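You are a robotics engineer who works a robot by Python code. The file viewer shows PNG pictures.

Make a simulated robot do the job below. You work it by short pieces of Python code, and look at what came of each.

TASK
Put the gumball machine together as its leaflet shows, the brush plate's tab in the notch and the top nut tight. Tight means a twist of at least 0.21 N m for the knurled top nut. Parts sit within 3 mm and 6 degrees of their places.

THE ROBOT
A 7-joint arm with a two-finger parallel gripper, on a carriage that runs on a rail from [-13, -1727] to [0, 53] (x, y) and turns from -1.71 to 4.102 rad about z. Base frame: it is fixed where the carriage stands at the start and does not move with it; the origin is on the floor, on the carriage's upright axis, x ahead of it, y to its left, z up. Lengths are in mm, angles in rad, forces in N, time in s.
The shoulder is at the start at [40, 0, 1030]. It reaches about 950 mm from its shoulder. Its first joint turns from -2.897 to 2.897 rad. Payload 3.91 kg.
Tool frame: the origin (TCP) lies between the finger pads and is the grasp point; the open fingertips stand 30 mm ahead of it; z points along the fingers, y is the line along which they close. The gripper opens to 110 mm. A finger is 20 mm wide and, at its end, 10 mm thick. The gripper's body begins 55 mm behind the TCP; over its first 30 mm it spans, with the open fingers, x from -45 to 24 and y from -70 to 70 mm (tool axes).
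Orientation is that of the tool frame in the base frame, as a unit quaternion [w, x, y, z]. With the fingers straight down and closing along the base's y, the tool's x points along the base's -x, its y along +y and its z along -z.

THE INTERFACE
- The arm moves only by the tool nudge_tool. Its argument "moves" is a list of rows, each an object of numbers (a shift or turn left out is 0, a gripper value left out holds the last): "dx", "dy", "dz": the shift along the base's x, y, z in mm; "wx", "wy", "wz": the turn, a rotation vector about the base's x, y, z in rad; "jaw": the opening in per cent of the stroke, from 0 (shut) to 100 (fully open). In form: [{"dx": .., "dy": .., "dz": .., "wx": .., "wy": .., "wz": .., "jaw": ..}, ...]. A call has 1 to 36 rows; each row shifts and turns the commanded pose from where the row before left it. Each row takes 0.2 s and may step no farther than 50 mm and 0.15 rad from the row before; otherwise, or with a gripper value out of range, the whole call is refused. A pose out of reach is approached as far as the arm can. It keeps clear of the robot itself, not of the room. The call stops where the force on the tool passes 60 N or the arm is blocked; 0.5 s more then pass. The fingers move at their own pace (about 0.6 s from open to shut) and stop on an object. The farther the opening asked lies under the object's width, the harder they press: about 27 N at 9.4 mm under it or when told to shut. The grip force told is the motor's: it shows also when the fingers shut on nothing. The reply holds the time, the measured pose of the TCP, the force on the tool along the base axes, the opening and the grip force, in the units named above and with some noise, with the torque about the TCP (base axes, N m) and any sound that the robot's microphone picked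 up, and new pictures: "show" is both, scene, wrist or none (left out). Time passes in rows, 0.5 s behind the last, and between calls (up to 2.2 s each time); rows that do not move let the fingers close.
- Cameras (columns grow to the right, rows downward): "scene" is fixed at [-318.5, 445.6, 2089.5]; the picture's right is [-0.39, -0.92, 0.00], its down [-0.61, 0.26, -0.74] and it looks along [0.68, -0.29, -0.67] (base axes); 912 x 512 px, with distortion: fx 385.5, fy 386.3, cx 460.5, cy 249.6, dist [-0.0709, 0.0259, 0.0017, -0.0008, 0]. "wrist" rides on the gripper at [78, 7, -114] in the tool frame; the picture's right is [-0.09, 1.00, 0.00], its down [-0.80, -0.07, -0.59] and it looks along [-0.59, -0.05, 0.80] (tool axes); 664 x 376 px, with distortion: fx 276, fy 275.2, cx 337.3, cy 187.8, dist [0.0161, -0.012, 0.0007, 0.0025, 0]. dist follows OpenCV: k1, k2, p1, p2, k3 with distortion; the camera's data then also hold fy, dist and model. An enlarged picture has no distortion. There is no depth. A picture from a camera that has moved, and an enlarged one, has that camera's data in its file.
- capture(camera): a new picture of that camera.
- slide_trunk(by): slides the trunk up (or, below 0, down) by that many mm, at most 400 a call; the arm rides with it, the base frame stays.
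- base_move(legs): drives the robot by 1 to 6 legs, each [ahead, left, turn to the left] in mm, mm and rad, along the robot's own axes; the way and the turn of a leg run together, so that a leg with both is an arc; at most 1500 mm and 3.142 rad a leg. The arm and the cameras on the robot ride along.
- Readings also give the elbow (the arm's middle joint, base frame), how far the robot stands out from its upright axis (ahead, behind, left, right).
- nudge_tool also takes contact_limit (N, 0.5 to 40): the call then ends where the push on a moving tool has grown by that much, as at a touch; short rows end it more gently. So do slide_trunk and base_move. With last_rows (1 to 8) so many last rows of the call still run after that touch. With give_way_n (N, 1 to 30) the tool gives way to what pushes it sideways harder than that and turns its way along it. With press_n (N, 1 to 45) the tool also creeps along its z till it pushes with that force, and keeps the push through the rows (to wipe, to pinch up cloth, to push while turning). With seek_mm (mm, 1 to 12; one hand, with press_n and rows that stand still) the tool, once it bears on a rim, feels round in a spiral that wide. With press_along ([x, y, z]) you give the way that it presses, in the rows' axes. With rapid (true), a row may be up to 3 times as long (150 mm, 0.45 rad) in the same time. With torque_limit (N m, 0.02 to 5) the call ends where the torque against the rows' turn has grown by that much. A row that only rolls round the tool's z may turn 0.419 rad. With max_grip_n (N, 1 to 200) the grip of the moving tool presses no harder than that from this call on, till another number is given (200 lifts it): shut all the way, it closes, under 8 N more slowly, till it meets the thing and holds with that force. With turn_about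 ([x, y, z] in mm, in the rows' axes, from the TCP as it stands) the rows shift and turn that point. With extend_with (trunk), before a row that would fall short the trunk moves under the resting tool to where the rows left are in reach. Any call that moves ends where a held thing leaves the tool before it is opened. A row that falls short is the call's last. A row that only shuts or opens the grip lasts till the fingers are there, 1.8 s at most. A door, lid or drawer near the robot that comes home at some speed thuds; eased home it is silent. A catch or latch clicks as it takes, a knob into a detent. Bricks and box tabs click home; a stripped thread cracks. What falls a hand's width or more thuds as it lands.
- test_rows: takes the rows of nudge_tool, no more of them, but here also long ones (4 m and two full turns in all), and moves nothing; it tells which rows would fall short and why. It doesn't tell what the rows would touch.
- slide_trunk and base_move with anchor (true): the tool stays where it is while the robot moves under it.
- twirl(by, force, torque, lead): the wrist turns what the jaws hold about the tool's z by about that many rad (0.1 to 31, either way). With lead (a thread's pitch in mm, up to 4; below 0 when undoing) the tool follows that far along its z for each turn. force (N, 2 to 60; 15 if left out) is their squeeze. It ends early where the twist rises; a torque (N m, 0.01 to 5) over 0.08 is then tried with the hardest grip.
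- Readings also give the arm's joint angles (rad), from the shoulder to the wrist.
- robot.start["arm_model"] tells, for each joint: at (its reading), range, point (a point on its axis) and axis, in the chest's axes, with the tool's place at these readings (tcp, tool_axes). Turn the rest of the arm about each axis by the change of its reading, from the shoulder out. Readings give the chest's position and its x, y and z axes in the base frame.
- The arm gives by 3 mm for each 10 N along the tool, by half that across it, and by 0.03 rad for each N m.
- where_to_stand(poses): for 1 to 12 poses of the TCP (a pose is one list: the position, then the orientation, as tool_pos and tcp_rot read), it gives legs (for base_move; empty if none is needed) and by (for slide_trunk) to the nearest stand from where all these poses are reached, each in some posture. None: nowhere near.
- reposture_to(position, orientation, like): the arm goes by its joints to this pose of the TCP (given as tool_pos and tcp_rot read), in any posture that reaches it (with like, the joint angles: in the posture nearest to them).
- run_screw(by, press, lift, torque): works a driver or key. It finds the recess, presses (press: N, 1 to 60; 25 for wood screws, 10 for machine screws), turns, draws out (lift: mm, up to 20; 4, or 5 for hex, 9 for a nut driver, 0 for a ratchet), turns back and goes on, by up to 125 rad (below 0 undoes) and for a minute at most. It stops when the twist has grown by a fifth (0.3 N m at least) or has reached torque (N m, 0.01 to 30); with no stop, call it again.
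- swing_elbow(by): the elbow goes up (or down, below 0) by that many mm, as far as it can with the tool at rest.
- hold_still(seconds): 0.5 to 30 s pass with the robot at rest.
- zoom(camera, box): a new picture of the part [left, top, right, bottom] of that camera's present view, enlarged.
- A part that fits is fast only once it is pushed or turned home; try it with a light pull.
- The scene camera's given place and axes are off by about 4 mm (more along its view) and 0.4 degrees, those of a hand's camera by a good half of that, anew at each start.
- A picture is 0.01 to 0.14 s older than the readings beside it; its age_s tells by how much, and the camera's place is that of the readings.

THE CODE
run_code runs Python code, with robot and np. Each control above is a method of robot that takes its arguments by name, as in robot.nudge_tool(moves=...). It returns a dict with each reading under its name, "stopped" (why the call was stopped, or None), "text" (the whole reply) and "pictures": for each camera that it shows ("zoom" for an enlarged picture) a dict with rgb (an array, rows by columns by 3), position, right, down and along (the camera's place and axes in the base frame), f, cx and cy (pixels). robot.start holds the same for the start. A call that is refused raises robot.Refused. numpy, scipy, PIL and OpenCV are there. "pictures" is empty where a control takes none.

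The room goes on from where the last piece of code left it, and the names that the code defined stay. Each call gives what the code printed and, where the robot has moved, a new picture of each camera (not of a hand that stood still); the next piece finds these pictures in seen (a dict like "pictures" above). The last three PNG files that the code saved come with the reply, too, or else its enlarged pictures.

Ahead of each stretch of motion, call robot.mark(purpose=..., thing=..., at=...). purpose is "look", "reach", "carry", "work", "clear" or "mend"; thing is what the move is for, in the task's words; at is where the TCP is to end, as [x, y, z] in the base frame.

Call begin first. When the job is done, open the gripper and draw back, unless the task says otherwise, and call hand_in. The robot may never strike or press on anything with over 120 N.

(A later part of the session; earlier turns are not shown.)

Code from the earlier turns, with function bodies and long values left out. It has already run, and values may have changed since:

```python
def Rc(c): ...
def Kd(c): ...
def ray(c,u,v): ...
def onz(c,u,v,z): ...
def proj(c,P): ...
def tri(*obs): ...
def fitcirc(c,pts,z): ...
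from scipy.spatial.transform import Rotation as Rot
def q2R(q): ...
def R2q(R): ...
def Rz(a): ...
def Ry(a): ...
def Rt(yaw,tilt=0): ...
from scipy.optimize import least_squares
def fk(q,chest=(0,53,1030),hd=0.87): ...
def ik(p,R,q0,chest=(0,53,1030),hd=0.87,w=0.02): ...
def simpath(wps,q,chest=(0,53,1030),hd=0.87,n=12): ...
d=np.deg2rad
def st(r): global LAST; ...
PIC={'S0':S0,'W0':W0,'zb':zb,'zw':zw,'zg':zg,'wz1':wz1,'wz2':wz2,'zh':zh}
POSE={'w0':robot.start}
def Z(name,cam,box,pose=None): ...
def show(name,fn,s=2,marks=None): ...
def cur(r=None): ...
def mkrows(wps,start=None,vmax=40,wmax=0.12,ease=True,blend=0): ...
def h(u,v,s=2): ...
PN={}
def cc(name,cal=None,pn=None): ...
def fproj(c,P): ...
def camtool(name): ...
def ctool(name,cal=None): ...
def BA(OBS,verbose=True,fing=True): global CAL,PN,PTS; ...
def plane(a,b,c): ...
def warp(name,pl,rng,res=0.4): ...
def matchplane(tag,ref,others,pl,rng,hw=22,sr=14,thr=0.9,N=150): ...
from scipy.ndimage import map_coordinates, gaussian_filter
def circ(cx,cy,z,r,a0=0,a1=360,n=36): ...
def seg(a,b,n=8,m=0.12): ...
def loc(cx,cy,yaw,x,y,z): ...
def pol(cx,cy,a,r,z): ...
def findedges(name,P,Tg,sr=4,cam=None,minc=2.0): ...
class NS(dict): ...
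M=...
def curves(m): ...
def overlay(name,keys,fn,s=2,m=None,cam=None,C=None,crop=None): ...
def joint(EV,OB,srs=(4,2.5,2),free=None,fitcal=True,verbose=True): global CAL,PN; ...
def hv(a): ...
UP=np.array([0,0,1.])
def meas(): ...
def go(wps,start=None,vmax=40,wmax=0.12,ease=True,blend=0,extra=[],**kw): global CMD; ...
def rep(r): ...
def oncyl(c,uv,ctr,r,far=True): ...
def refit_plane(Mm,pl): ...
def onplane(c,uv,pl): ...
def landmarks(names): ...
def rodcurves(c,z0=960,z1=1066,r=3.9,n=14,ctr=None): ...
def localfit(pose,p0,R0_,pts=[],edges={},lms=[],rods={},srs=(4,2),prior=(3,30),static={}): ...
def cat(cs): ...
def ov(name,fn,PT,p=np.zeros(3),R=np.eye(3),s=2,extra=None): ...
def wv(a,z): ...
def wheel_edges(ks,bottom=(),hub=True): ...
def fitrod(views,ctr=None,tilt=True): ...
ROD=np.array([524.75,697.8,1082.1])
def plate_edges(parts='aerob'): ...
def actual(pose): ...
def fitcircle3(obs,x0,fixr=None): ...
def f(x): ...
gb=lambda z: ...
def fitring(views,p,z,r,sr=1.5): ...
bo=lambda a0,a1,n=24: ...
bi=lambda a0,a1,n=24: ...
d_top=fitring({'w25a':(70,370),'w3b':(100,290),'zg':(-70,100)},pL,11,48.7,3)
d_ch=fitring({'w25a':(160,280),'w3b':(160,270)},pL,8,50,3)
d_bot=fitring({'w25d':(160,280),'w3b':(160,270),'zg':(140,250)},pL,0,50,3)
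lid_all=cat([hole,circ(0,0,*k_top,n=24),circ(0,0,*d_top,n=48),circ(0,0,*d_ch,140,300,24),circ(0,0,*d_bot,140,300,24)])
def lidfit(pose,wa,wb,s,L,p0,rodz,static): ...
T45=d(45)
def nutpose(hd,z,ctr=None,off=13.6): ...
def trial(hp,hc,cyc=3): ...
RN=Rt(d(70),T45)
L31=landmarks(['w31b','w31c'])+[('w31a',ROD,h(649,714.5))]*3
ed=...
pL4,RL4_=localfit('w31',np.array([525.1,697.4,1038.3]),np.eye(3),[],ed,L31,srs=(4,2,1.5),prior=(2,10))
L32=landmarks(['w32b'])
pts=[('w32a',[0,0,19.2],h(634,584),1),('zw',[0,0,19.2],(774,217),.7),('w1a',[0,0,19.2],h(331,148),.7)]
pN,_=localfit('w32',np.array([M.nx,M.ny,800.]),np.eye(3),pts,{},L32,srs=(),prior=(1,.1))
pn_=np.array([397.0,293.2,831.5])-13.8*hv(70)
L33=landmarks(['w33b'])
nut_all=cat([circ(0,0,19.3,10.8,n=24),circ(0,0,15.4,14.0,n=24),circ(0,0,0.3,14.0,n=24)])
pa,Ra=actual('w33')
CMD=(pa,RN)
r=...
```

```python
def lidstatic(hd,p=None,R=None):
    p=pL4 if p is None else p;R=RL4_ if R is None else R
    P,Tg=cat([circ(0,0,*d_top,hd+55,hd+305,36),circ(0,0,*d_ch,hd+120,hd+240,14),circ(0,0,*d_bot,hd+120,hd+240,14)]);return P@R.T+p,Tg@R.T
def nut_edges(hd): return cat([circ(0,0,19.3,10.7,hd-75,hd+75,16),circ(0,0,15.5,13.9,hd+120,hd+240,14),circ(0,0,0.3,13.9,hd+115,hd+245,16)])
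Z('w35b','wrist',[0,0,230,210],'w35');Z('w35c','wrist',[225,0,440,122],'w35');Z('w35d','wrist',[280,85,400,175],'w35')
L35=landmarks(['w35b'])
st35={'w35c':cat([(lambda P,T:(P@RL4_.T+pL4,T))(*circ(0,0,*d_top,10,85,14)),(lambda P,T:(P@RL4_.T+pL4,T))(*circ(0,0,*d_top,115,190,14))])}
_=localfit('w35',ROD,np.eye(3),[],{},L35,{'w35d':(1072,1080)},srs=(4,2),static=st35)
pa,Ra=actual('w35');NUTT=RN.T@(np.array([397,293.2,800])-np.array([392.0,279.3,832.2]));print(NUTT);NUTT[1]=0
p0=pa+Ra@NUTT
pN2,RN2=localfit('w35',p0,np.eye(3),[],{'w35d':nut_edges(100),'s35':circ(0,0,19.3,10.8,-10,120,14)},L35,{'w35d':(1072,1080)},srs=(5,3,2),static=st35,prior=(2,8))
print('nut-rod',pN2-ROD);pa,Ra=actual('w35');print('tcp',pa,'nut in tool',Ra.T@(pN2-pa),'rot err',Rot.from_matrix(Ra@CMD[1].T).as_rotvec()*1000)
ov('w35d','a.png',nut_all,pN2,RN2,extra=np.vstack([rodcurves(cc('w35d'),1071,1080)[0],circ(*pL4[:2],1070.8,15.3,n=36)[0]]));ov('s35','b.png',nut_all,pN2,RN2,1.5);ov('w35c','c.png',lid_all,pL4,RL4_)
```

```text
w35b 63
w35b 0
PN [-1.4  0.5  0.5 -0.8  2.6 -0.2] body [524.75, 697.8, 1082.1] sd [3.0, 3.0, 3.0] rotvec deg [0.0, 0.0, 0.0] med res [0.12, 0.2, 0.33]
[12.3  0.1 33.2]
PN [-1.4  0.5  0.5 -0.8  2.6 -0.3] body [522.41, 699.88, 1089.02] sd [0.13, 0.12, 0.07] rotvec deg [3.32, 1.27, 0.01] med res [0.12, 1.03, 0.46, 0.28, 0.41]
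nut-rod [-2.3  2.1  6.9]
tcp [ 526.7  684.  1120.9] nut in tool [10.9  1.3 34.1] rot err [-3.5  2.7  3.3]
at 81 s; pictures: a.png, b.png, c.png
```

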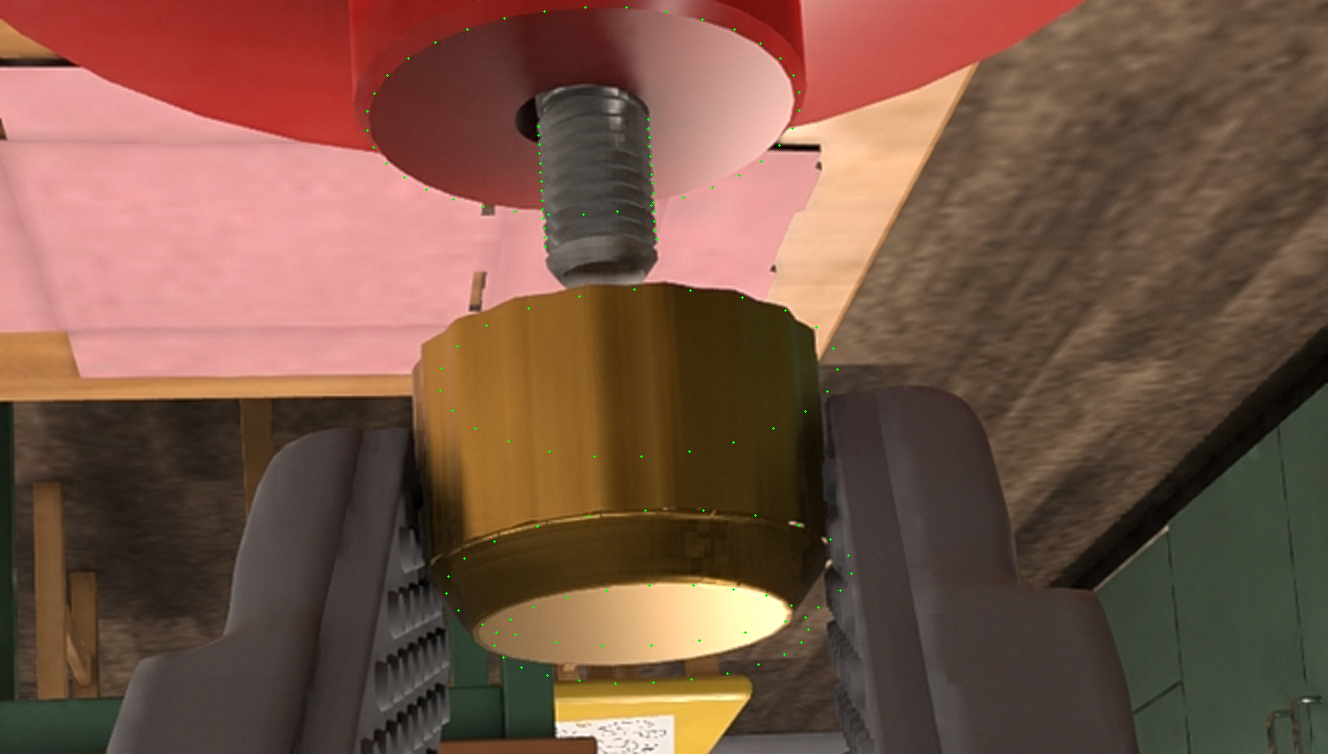

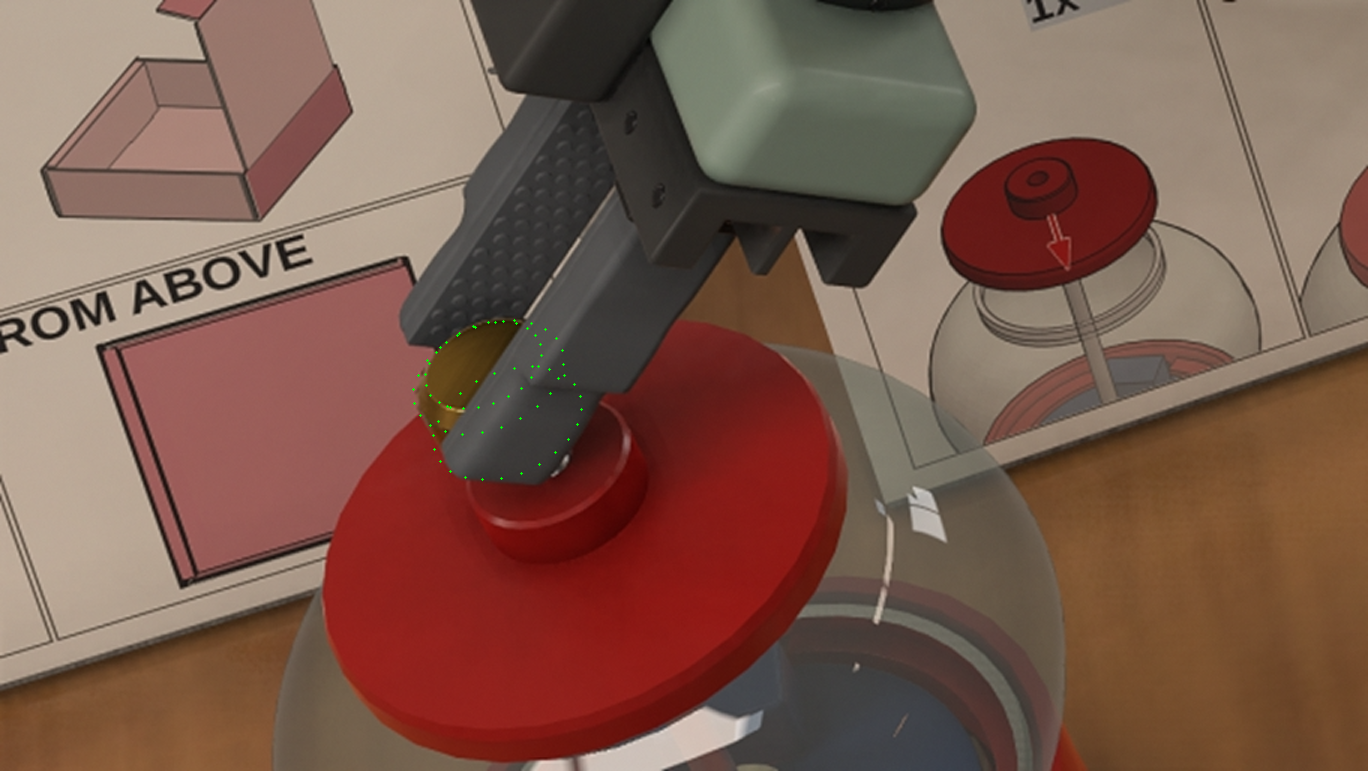

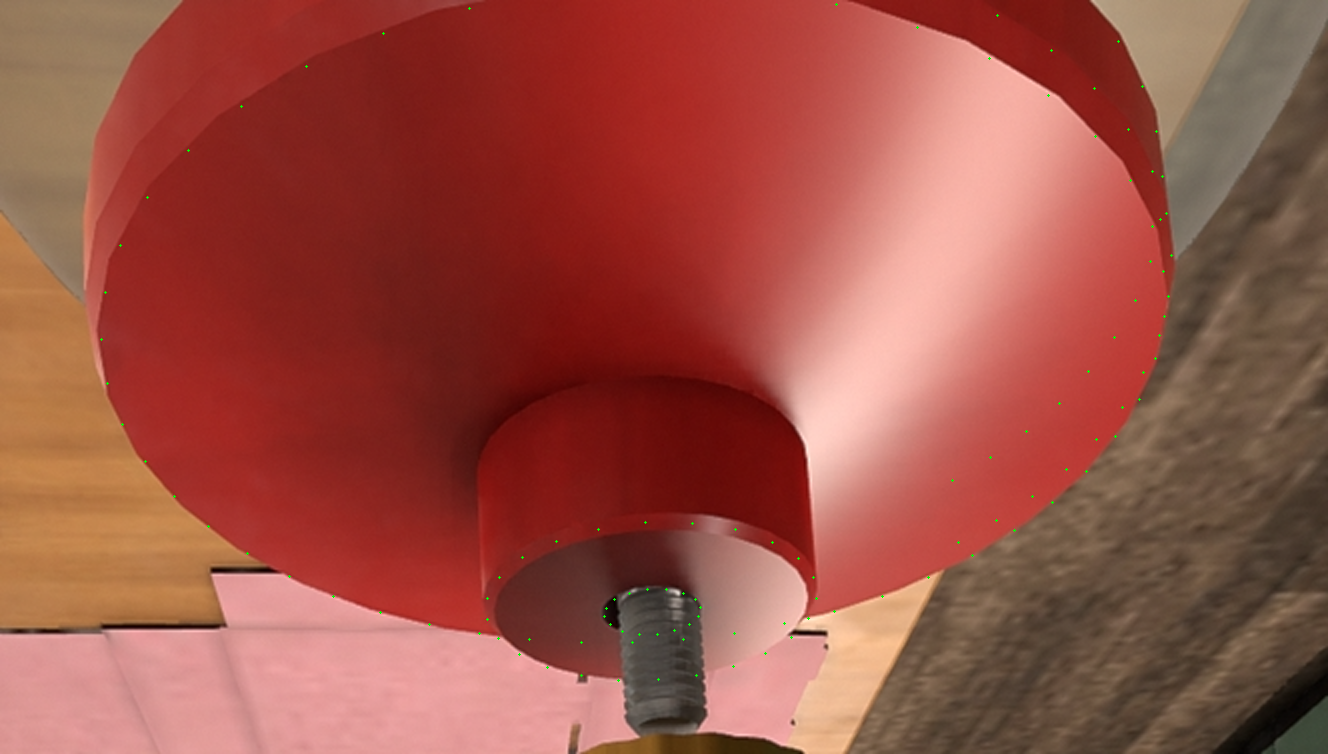

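```python
pts=[('w35d',[0,0,19.3],h(635.5,623),.5)]
pN2,RN2=localfit('w35',p0,np.eye(3),pts,{},L35,{'w35d':(1072,1080)},srs=(2,),static=st35,prior=(1.5,1))
def sil(c,p,r,z0,z1,n=8):
    v=p[:2]-c['position'][:2];D=np.linalg.norm(v);v/=D;s=np.array([-v[1],v[0]]);a=np.arcsin(r/D)
    return cat([seg(np.r_[k*r*s*np.cos(a)-r*np.sin(a)*v,z0],np.r_[k*r*s*np.cos(a)-r*np.sin(a)*v,z1],n,0) for k in(-1,1)])
pN2,RN2=localfit('w35',pN2,np.eye(3),pts,{'w35d':circ(0,0,19.3,10.55,n=24),'s35':circ(0,0,19.3,10.8,-10,120,14)},L35,{'w35d':(1072,1080)},srs=(2.5,2),static=st35,prior=(2,2))
print('nut-rod',pN2-ROD);pa,Ra=actual('w35');print('tcp',pa,'nut in tool',Ra.T@(pN2-pa))
ov('w35d','a.png',nut_all,pN2,RN2,extra=rodcurves(cc('w35d'),1071,1080)[0]);ov('s35','b.png',circ(0,0,19.3,10.8,n=24),pN2,RN2,1.5,extra=(lid_all[0]@RL4_.T+pL4))
```

```text
PN [-1.5  1.1  0.1 -1.   1.4 -0.7] body [524.06, 698.27, 1087.79] sd [0.21, 1.47, 0.4] rotvec deg [0.0, 0.0, 0.0] med res [0.01, 0.08, 0.11, 0.5]
PN [-1.6  0.8  0.4 -1.   2.1 -0.7] body [523.88, 699.1, 1088.02] sd [0.07, 0.13, 0.08] rotvec deg [0.25, -0.03, 0.0] med res [1.69, 0.09, 0.36, 0.79, 0.28, 0.32]
nut-rod [-0.9  1.3  5.9]
tcp [ 526.6  684.4 1120.8] nut in tool [12.5 -0.  33.8]
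at 81 s; pictures: a.png, b.png
```

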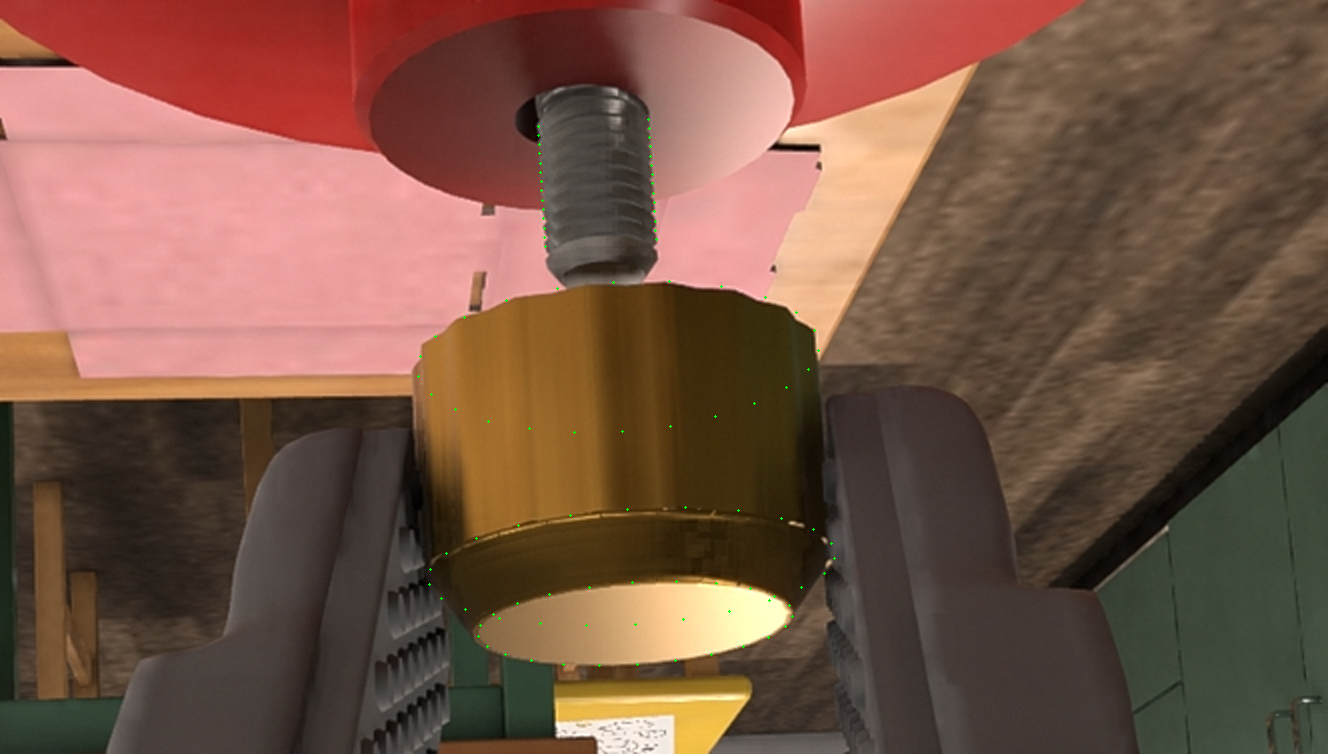

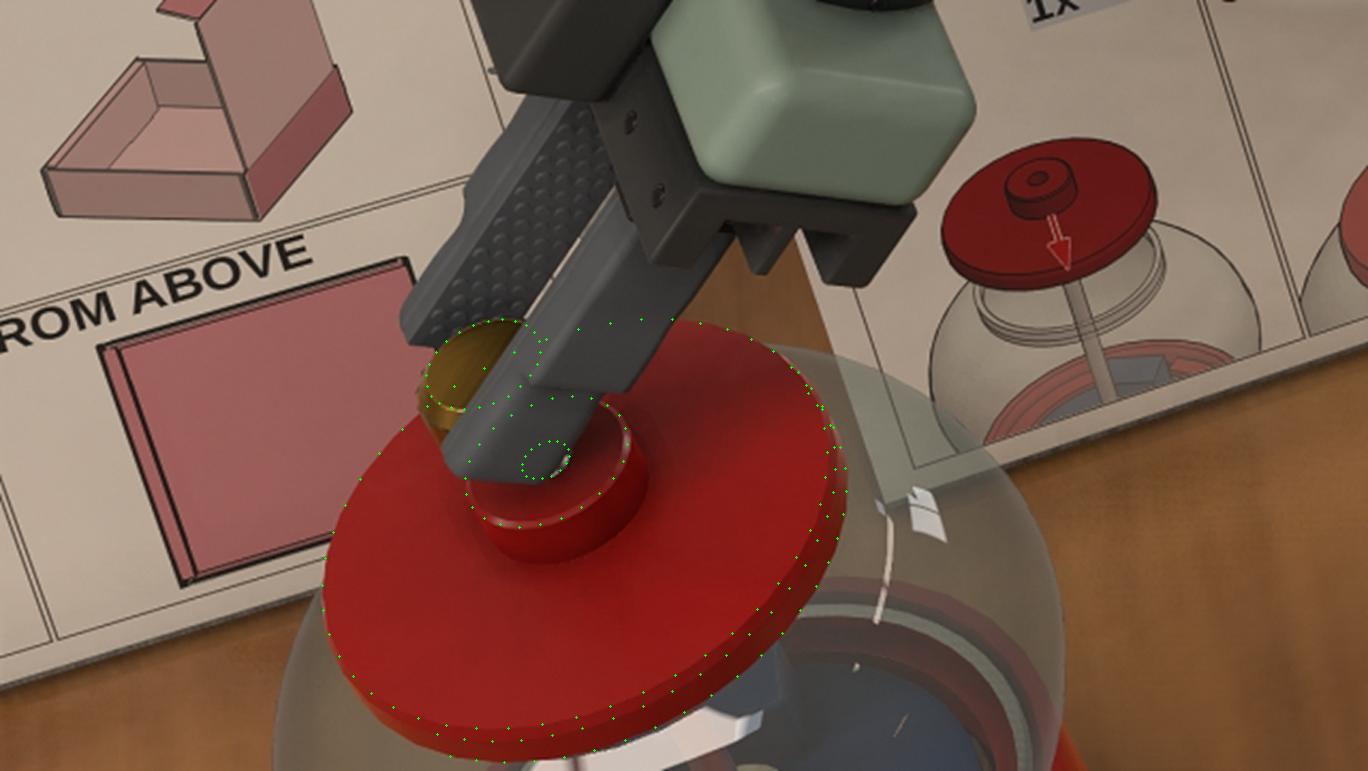

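```python
NUTT=np.array([12.5,0,33.7]);CMD=(pa,CMD[1]);R100=CMD[1]
r=go([(pa+[0.9,-1.0,-3],R100),(pa+[0.9,-1.0,-17],R100)],vmax=1.5,ease=False,contact_limit=4)
POSE['w36']=LAST;Z('w36d','wrist',[280,85,400,175],'w36');show('w36d','a.png');Z('s36','scene',[250,315,326,365]);show('s36','b.png',1.5)
```

```text
12 rows
t 83.7 pos [528.0, 683.6, 1106.6] q [-0.243, 0.709, -0.594, -0.293] F [-0.5, -0.5, 0.0] T [-0.02, 0.02, 0.0] w 27.2 gf 27.0 stop stopped in row 11: the force on the tool changed by as much as was asked; the commanded pose now lies on the row's line, as far along as the tool got
   J [0.571, 1.292, 1.365, 0.836, -0.71, 1.002, -0.773] chest [-0.2, 58.1, 1128.7] elbow [366.5, 233.6, 1225.8]
   cmd [ 527.5  683.4 1103.8] cam-cmd [ 0.6 -0.3  3.3] read-cmd [0.5 0.2 2.8] rot [-5.3  3.6  2.3] mrad
   TEXT ["stopped in row 11: the force on the tool changed by as much as was asked; the commanded pose now lies on the row's line, as far along as the tool got"]
at 84 s; pictures: scene, wrist, a.png, b.png
```

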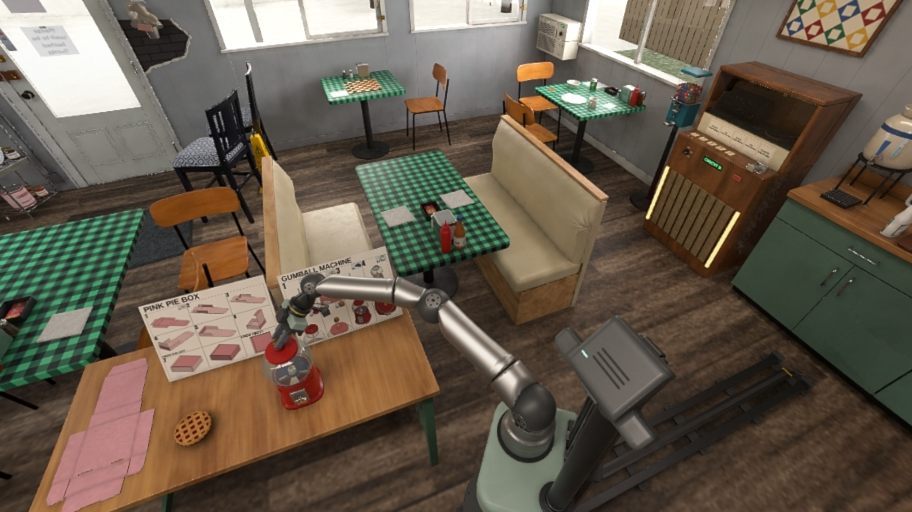

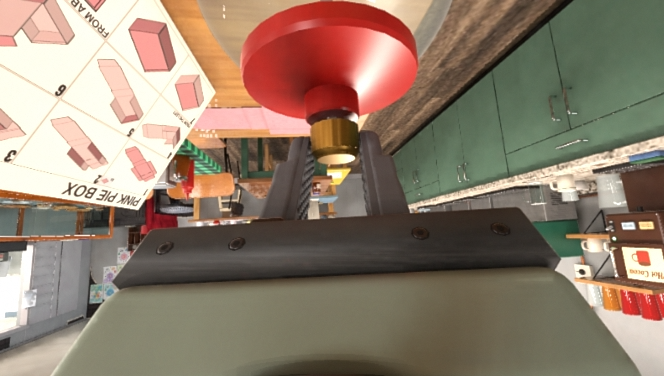

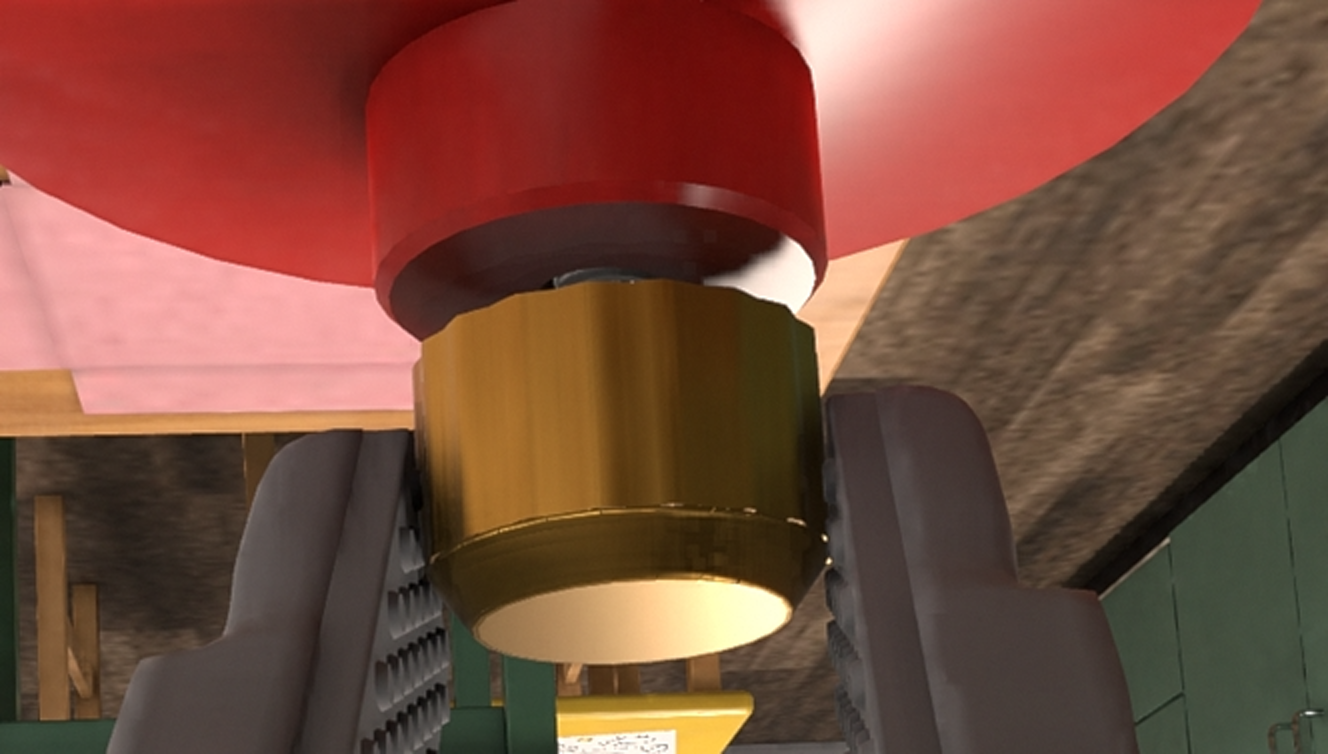

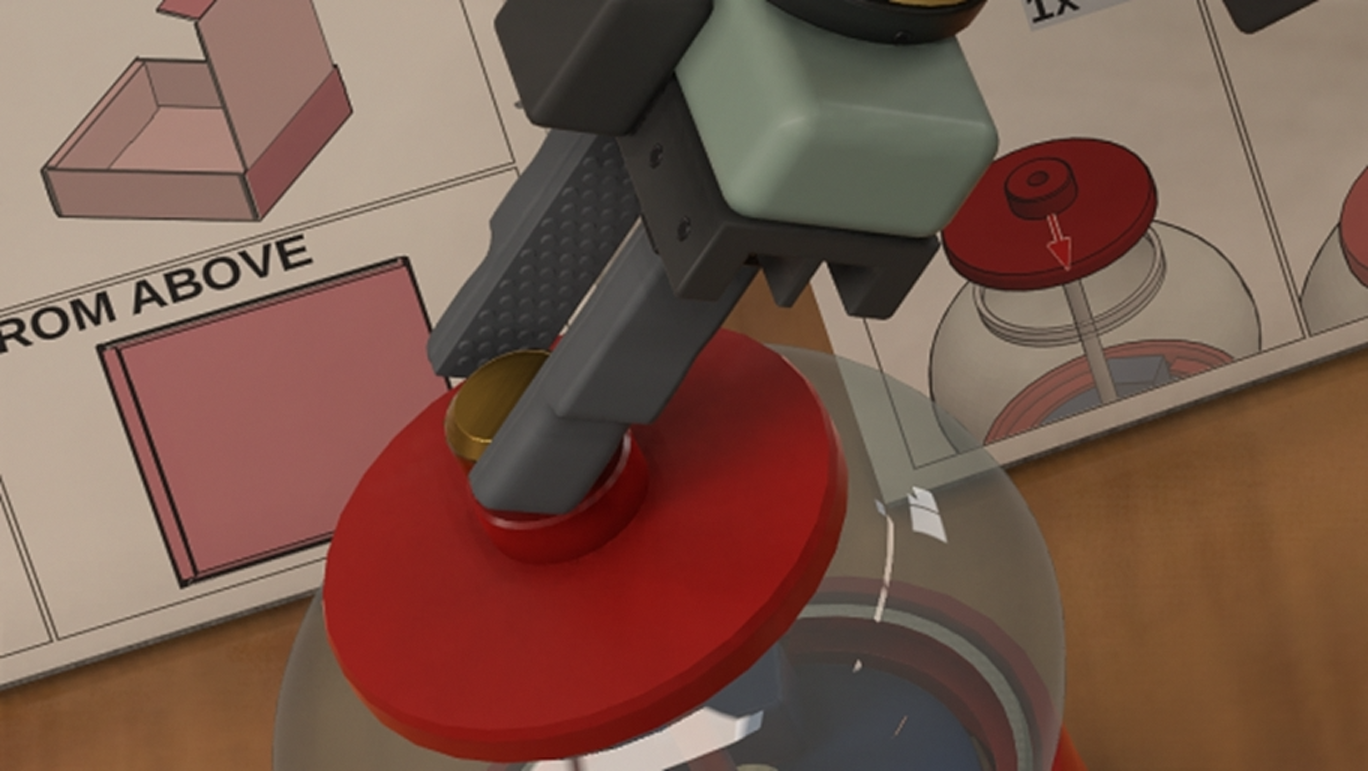

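```python
NP=[100]
def heading(R): return np.rad2deg(np.arctan2(R[1,2],R[0,2]))
def nutmeasure(fn=None):
    NP[0]+=1;k=f'n{NP[0]}';POSE[k]=LAST;p,R=meas();hd=heading(R)
    Z(k+'c','wrist',[225,0,445,125],k);Z(k+'d','wrist',[275,85,400,180],k)
    c=cc(k+'c');PN[k]=np.zeros(6);st_=lidstatic(hd);kn=circ(0,0,31.4,16.0,hd+125,hd+235,12);kn=(kn[0]@RL4_.T+pL4,kn[1])
    x=np.zeros(6);tp=circ(0,0,19.3,10.55,hd-70,hd+70,20);bt=circ(0,0,0.3,13.9,hd+130,hd+230,20)
    def cam(n,x): return cc(n,None,{k:x})
    for sr in (9,5,2.5):
        E=findedges(k+'c',*st_,sr,cam(k+'c',x))
        f=lambda x:np.r_[x[:3]/1.2,x[3:]/1.5,((fproj(cam(k+'c',x),st_[0])-E[0])*E[1]).sum(1)[E[2]]/0.8]
        s=least_squares(f,x,loss='cauchy',f_scale=2 if sr>3 else 1);x=s.x
    PN[k]=x;res=np.median(np.abs(s.fun[6:]));cd=cc(k+'d');best=[]
    for z in np.arange(1069,1076,0.1):
        o=np.r_[ROD[:2],z];P=np.vstack([tp[0],bt[0]])+o;uv,nn,ok=findedges(k+'d',P,np.vstack([tp[1],bt[1]]),5,cd,minc=6)
        e=((fproj(cd,P)-uv)*nn).sum(1);best.append((np.sum(np.exp(-0.5*(e[ok]/1.5)**2)),z))
    sc,z=max(best);pa,Ra=actual(k);off=np.r_[ROD[:2],z]-pa
    print(f'   hd {hd:.1f} nut z {z:.1f} (score {sc:.0f}) gap {z-1070.8:.1f}; lid res {res:.2f} PN {x}; tcp {pa}; axis ahead {off@hv(hd):.1f} left {off@hv(hd+90):.1f} below {-off[2]:.1f}')
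    if fn: ov(k+'d',fn,nut_all,np.r_[ROD[:2],z],extra=kn[0])
    return z,pa,Ra
z0,pa,Ra=nutmeasure('a.png')
```

```text
hd 100.4 nut z 1075.4 (score 36) gap 4.6; lid res 0.39 PN [-0.7  0.2  1.1 -0.2  0.2  0.1]; tcp [ 527.4  683.3 1108.2]; axis ahead 14.7 left -0.0 below 32.8
at 84 s; pictures: a.png
```

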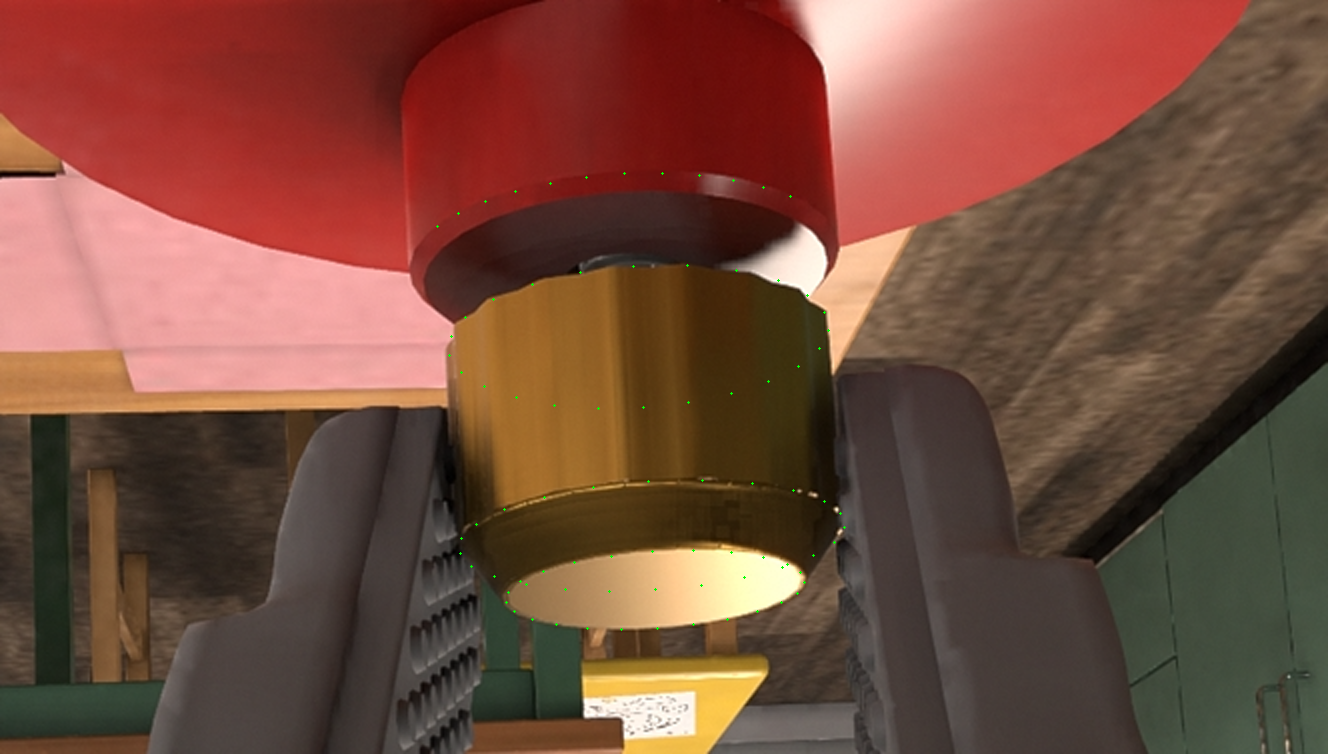

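```python
def arcrows(h0,h1,off,dz=0,step=0.1,d0=(0,0,0),jaw=None,side=0):
    """rows that swing the leaning hand about the upright axis lying 'off' ahead of the TCP"""
    tot=abs(d(h1-h0))/step;n=int(np.ceil(tot+0.8));v=np.ones(n)
    if n>2: v[0]=0.6;v[-1]=0.5
    while v.sum()<tot: v=np.insert(v,1,1.0)
    s=np.r_[0,np.cumsum(v)/v.sum()];hs=h0+(h1-h0)*s;rows=[]
    for i in range(1,len(s)):
        dp=-off*(hv(hs[i])-hv(hs[i-1]))-side*(hv(hs[i]+90)-hv(hs[i-1]+90))+dz*(s[i]-s[i-1])*UP+(np.array(d0) if i==1 else 0)
        row=dict(dx=float(dp[0]),dy=float(dp[1]),dz=float(dp[2]),wz=float(d(hs[i]-hs[i-1])))
        if jaw is not None: row['jaw']=jaw/110*100
        rows.append(row)
    return rows
def tq(r,off=14.8):
    p,R=cur(r);F=np.array(r['wrist_force']);T=np.array(r['ft_torque']);a=off*hv(heading(R))/1000
    return T[2]-np.cross(a,F)[2]
robot.mark(purpose='work',thing='top nut',at=nutpose(0,1107,off=14.8)[0].round().tolist())
r=st(robot.nudge_tool(moves=arcrows(100,50,14.8,dz=-0.3,d0=(0,0,-1.0)),torque_limit=0.18));print('twist about rod',round(tq(r),3))
z1_,pa,Ra=nutmeasure('a.png')
```

```text
t 86.2 pos [516.0, 685.9, 1106.8] q [0.346, -0.392, 0.837, 0.164] F [-2.1, 1.0, 2.2] T [0.0, -0.01, 0.09] w 27.2 gf 27.7 stop None
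   J [0.339, 0.84, 0.616, 1.271, -0.969, 0.463, 0.658] chest [0.8, 57.2, 1128.1] elbow [274.6, 261.7, 1358.7]
twist about rod 0.057
   hd 50.5 nut z 1075.2 (score 35) gap 4.4; lid res 0.30 PN [-0.3  0.   1.5 -0.7  1.   0. ]; tcp [ 515.4  686.5 1108. ]; axis ahead 14.6 left -0.0 below 32.8
at 86 s; pictures: scene, wrist, a.png
```

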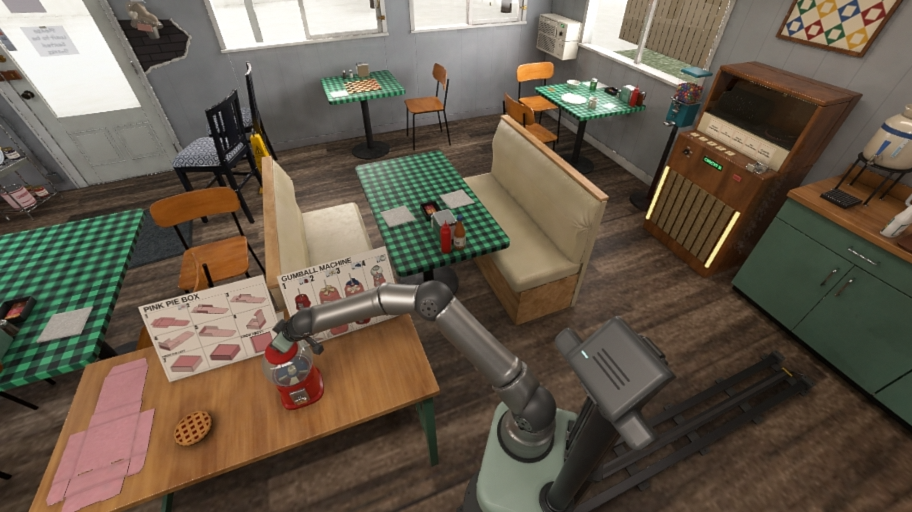

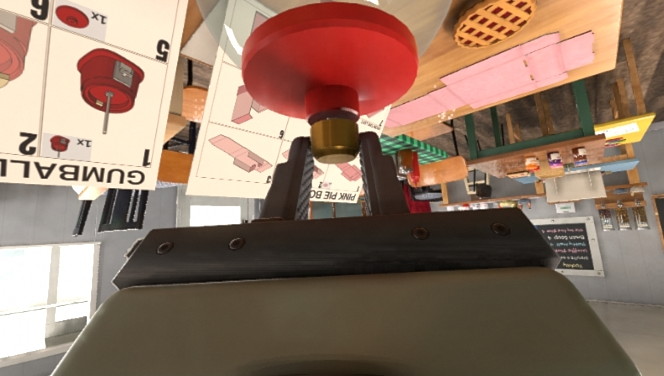

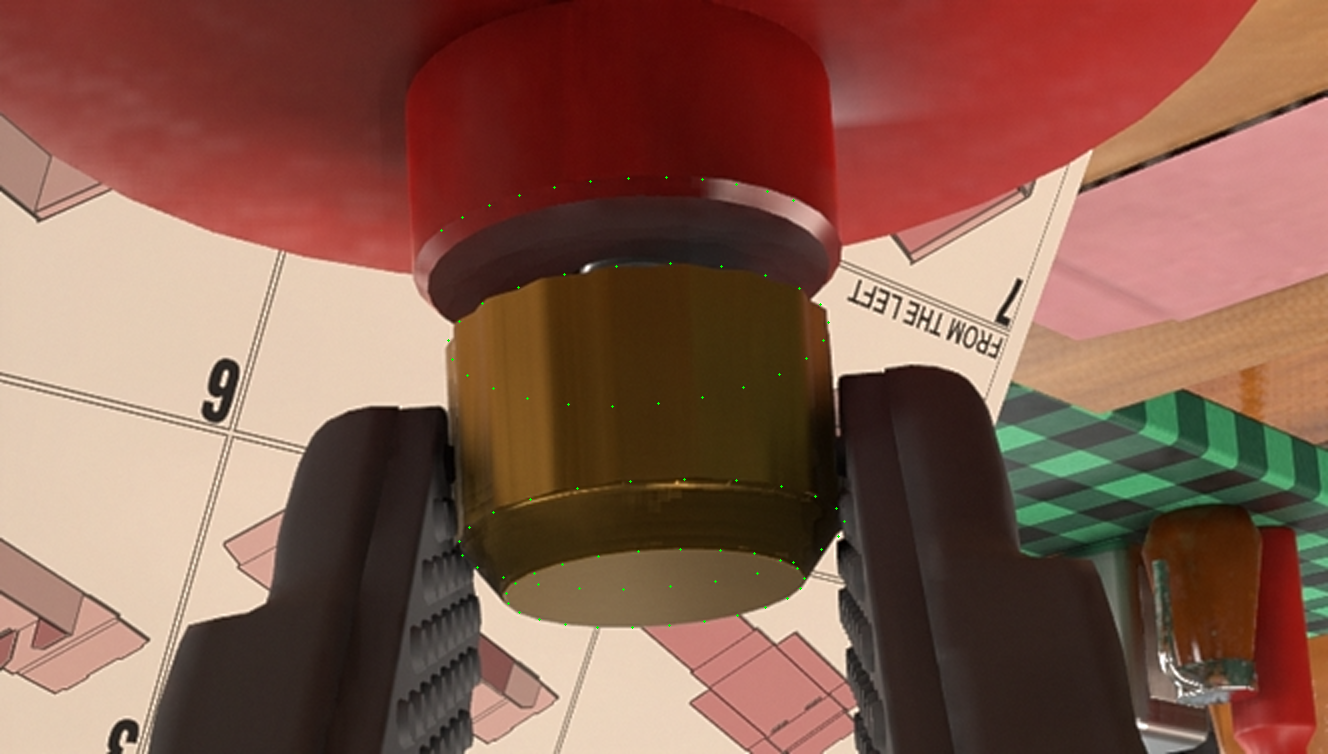

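```python
r=st(robot.nudge_tool(moves=arcrows(50,0,14.7,dz=-0.25),torque_limit=0.18));print('twist about rod',round(tq(r),3))
z2_,pa,Ra=nutmeasure('a.png')
```

```text
t 88.5 pos [509.7, 698.7, 1107.0] q [0.38, -0.001, 0.925, 0.002] F [-1.2, 5.3, -0.4] T [0.01, 0.0, 0.09] w 27.2 gf 26.8 stop None
   J [-0.11, 1.0, 0.188, 0.822, -0.962, 1.087, 1.428] chest [0.9, 57.6, 1128.1] elbow [208.5, 374.8, 1301.0]
twist about rod 0.011
   hd 0.4 nut z 1075.1 (score 37) gap 4.3; lid res 0.38 PN [-0.  -0.5  1.8 -1.7  0.4 -0.1]; tcp [ 510.2  697.9 1108. ]; axis ahead 14.5 left -0.1 below 32.9
at 88 s; pictures: scene, wrist, a.png
```

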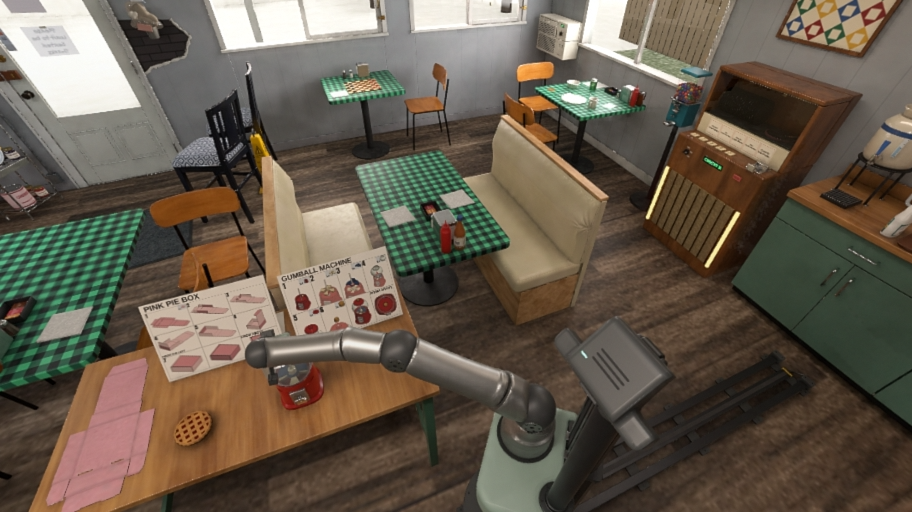

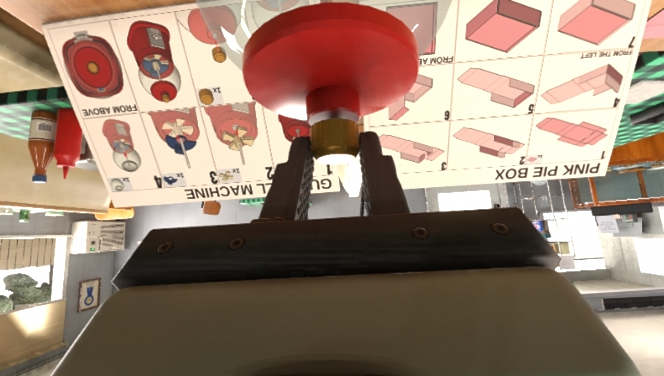

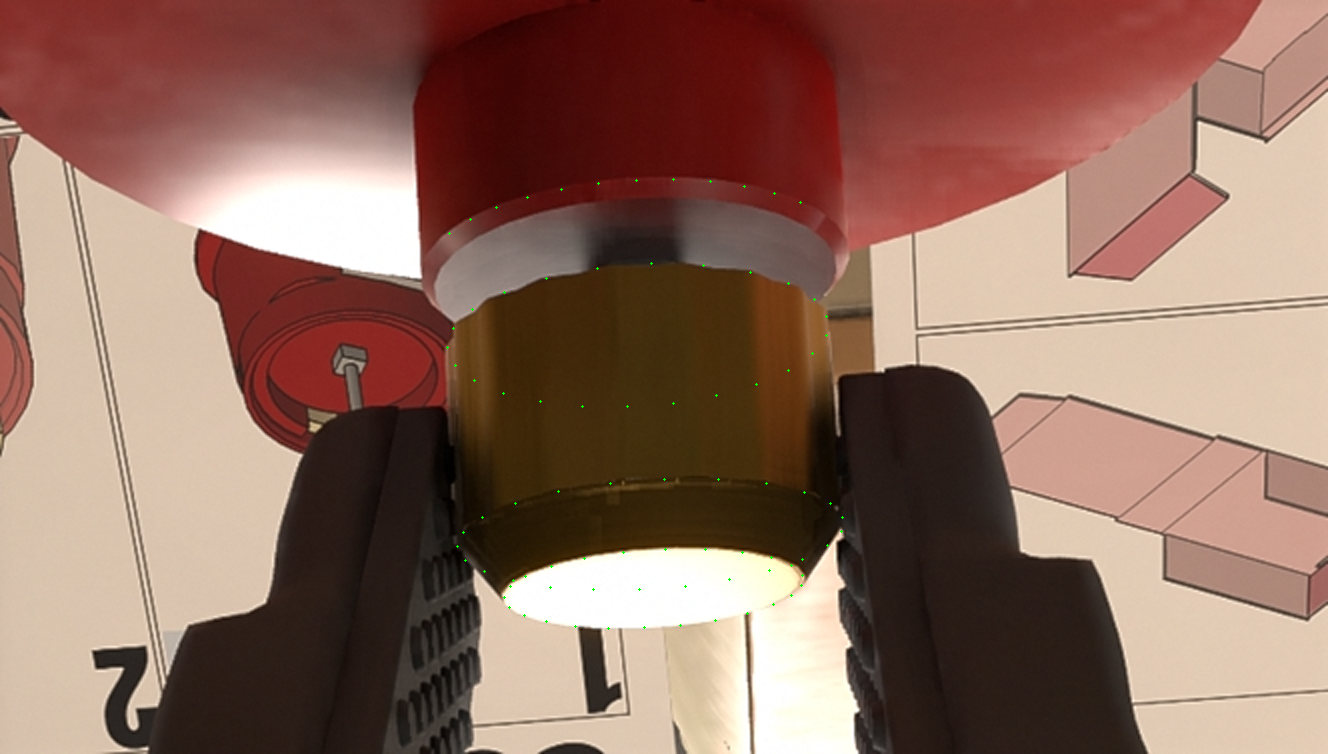

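```python
r=st(robot.nudge_tool(moves=[{'jaw':38/1.1}]+arcrows(0,100,14.6,dz=-0.4,step=0.148)))
z3_,pa,Ra=nutmeasure('a.png')
```

```text
t 92.5 pos [527.9, 684.5, 1106.3] q [-0.244, 0.709, -0.592, -0.295] F [-0.1, 0.0, 0.4] T [0.01, -0.03, 0.0] w 38.2 gf 0.1 stop None
   J [0.571, 1.281, 1.335, 0.84, -0.672, 0.986, -0.789] chest [1.2, 57.2, 1128.5] elbow [363.9, 233.8, 1226.6]
   hd 100.3 nut z 1072.1 (score 14) gap 1.3; lid res 0.61 PN [-0.2 -2.2 -6.  38.6 -1.3  0.1]; tcp [ 528.4  682.3 1103.9]; axis ahead 15.9 left 0.8 below 31.8
at 93 s; pictures: scene, wrist, a.png
```

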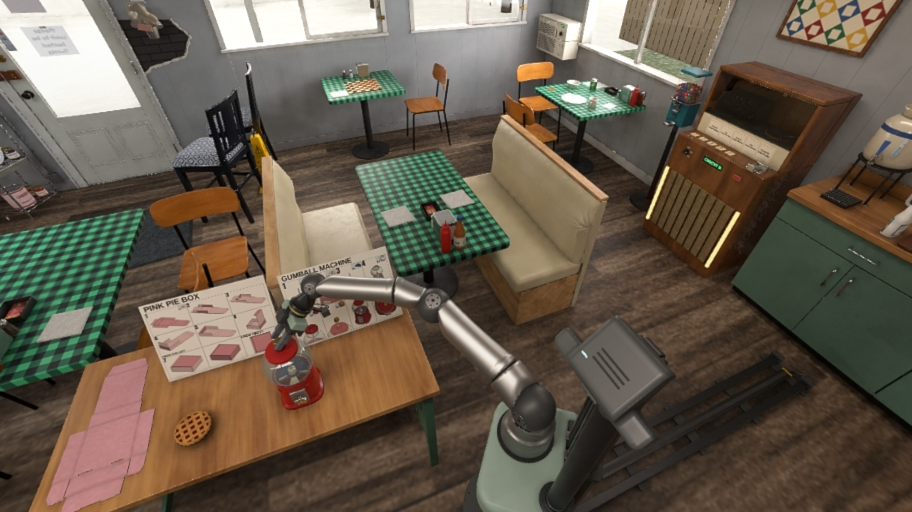

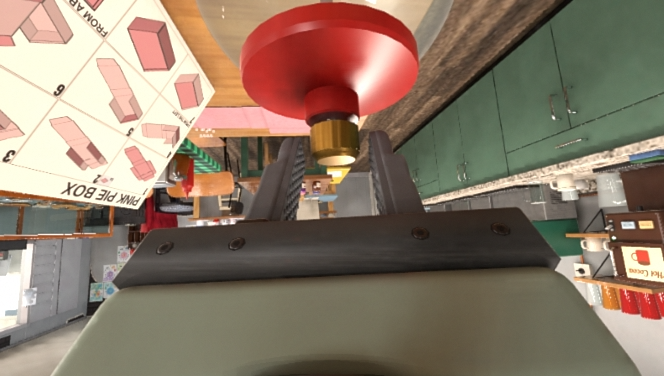

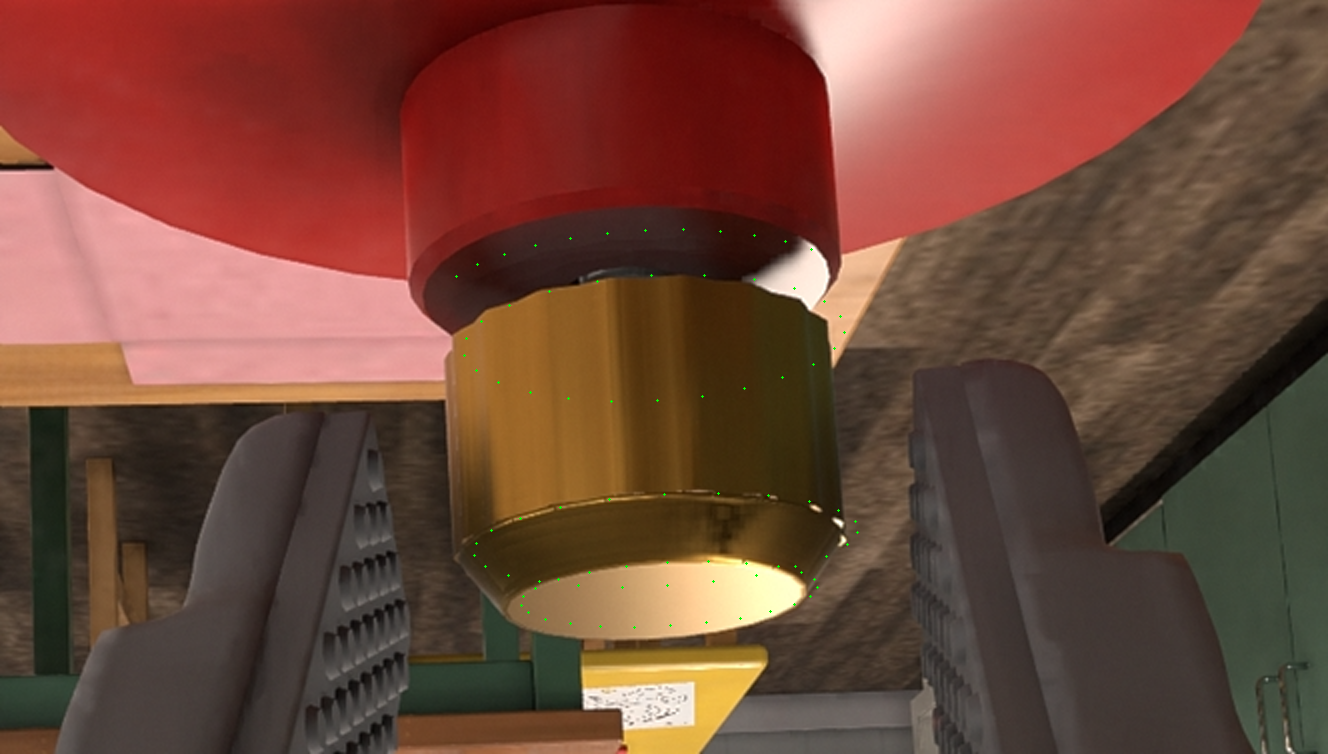

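```python
def gradmaps(name):
    im=gaussian_filter(PIC[name]['rgb'].astype(float),(1.2,1.2,0));return np.gradient(im,axis=1),np.gradient(im,axis=0)
def escore(G,c,P,Tg,shifts):
    uv=fproj(c,P);t=fproj(c,P+0.2*Tg)-uv;t/=np.linalg.norm(t,axis=1)[:,None];n=np.c_[-t[:,1],t[:,0]]
    U=fproj(c,(P[None]+shifts[:,None]).reshape(-1,3));H,W=G[0].shape[:2]
    iu=np.clip(np.round(U[:,0]).astype(int),0,W-1);iv=np.clip(np.round(U[:,1]).astype(int),0,H-1);N=np.tile(n,(len(shifts),1))
    g=np.linalg.norm(G[0][iv,iu]*N[:,:1]+G[1][iv,iu]*N[:,1:],axis=1)
    return np.log1p(np.minimum(g,12)).reshape(len(shifts),-1).mean(1)
def analyse(k,hd,fn=None):
    PN[k]=np.zeros(6);st_=lidstatic(hd);kn=circ(0,0,31.4,16.0,hd+125,hd+235,12);kn=(kn[0]@RL4_.T+pL4,kn[1])
    cam=lambda n,x:cc(n,None,{k:x})
    g=np.arange(-3,3.01,0.3);S=np.array(np.meshgrid(g[::2],g,g)).reshape(3,-1).T;S=S[:,:1]*hv(hd)+S[:,1:2]*hv(hd+90)+S[:,2:]*UP
    sc=escore(gradmaps(k+'c'),cc(k+'c'),*cat([st_,kn]),S);x=np.r_[-S[sc.argmax()],0,0,0]
    for sr in (2.5,2,1.5):
        E=findedges(k+'c',*st_,sr,cam(k+'c',x))
        def f(x):
            e=((fproj(cam(k+'c',x),st_[0])-E[0])*E[1]).sum(1)[E[2]]/0.8
            return np.r_[x[:3]/1.5,x[3:]/1.0,np.sign(e)*np.sqrt(np.log1p(e*e))]
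        s=least_squares(f,x);x=s.x
    PN[k]=x;res=np.median(np.abs(s.fun[6:]));cd=cc(k+'d')
    nm=cat([circ(0,0,19.3,10.55,hd-80,hd+80,24),circ(0,0,0.3,13.9,hd+130,hd+230,20)]);zs=np.arange(1069.5,1076,0.05)
    sc=escore(gradmaps(k+'d'),cd,*nm,np.c_[np.tile(ROD[:2],(len(zs),1)),zs]) if False else escore(gradmaps(k+'d'),cd,nm[0]+np.r_[ROD[:2],1072],nm[1],np.outer(zs-1072,UP))
    z=zs[gaussian_filter(sc,1.5).argmax()];pa,Ra=actual(k);off=np.r_[ROD[:2],z]-pa
    o=dict(z=z,ahead=off@hv(hd),left=off@hv(hd+90),below=-off[2],hd=hd,res=res,score=sc.max(),pa=pa)
    print(f"   hd {hd:.1f} nut z {z:.2f} (score {sc.max():.2f}) gap {z-1070.8:.2f}; lid res {res:.2f} PN {x}; axis ahead {o['ahead']:.1f} left {o['left']:.1f} below {o['below']:.1f}")
    if fn: ov(k+'d',fn,nut_all,np.r_[ROD[:2],z],extra=kn[0])
    return o
def nutmeasure(fn=None):
    NP[0]+=1;k=f'n{NP[0]}';POSE[k]=LAST;p,R=meas();hd=heading(R)
    Z(k+'c','wrist',[225,0,445,125],k);Z(k+'d','wrist',[275,85,400,180],k);return analyse(k,hd,fn)
for k,hd in (('n101',100.4),('n102',50.5),('n103',0.4)): analyse(k,hd)
o=analyse('n104',100.3,'a.png')
```

```text
hd 100.4 nut z 1075.30 (score 2.54) gap 4.50; lid res 0.39 PN [-0.8  0.2  1.1 -0.1  0.1  0. ]; axis ahead 14.4 left 0.5 below 30.5
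   hd 50.5 nut z 1075.20 (score 2.46) gap 4.40; lid res 0.31 PN [-0.3 -0.   1.4 -0.3  0.5  0. ]; axis ahead 8.7 left 11.8 below 30.9
   hd 0.4 nut z 1075.05 (score 2.45) gap 4.25; lid res 0.38 PN [-0.  -0.5  1.8 -1.   0.2 -0. ]; axis ahead -3.7 left 14.8 below 31.3
   hd 100.3 nut z 1075.00 (score 2.54) gap 4.20; lid res 0.38 PN [-1.4  0.5  2.  -0.   0.1  0.1]; axis ahead 13.9 left -0.0 below 31.7
at 93 s; pictures: a.png
```

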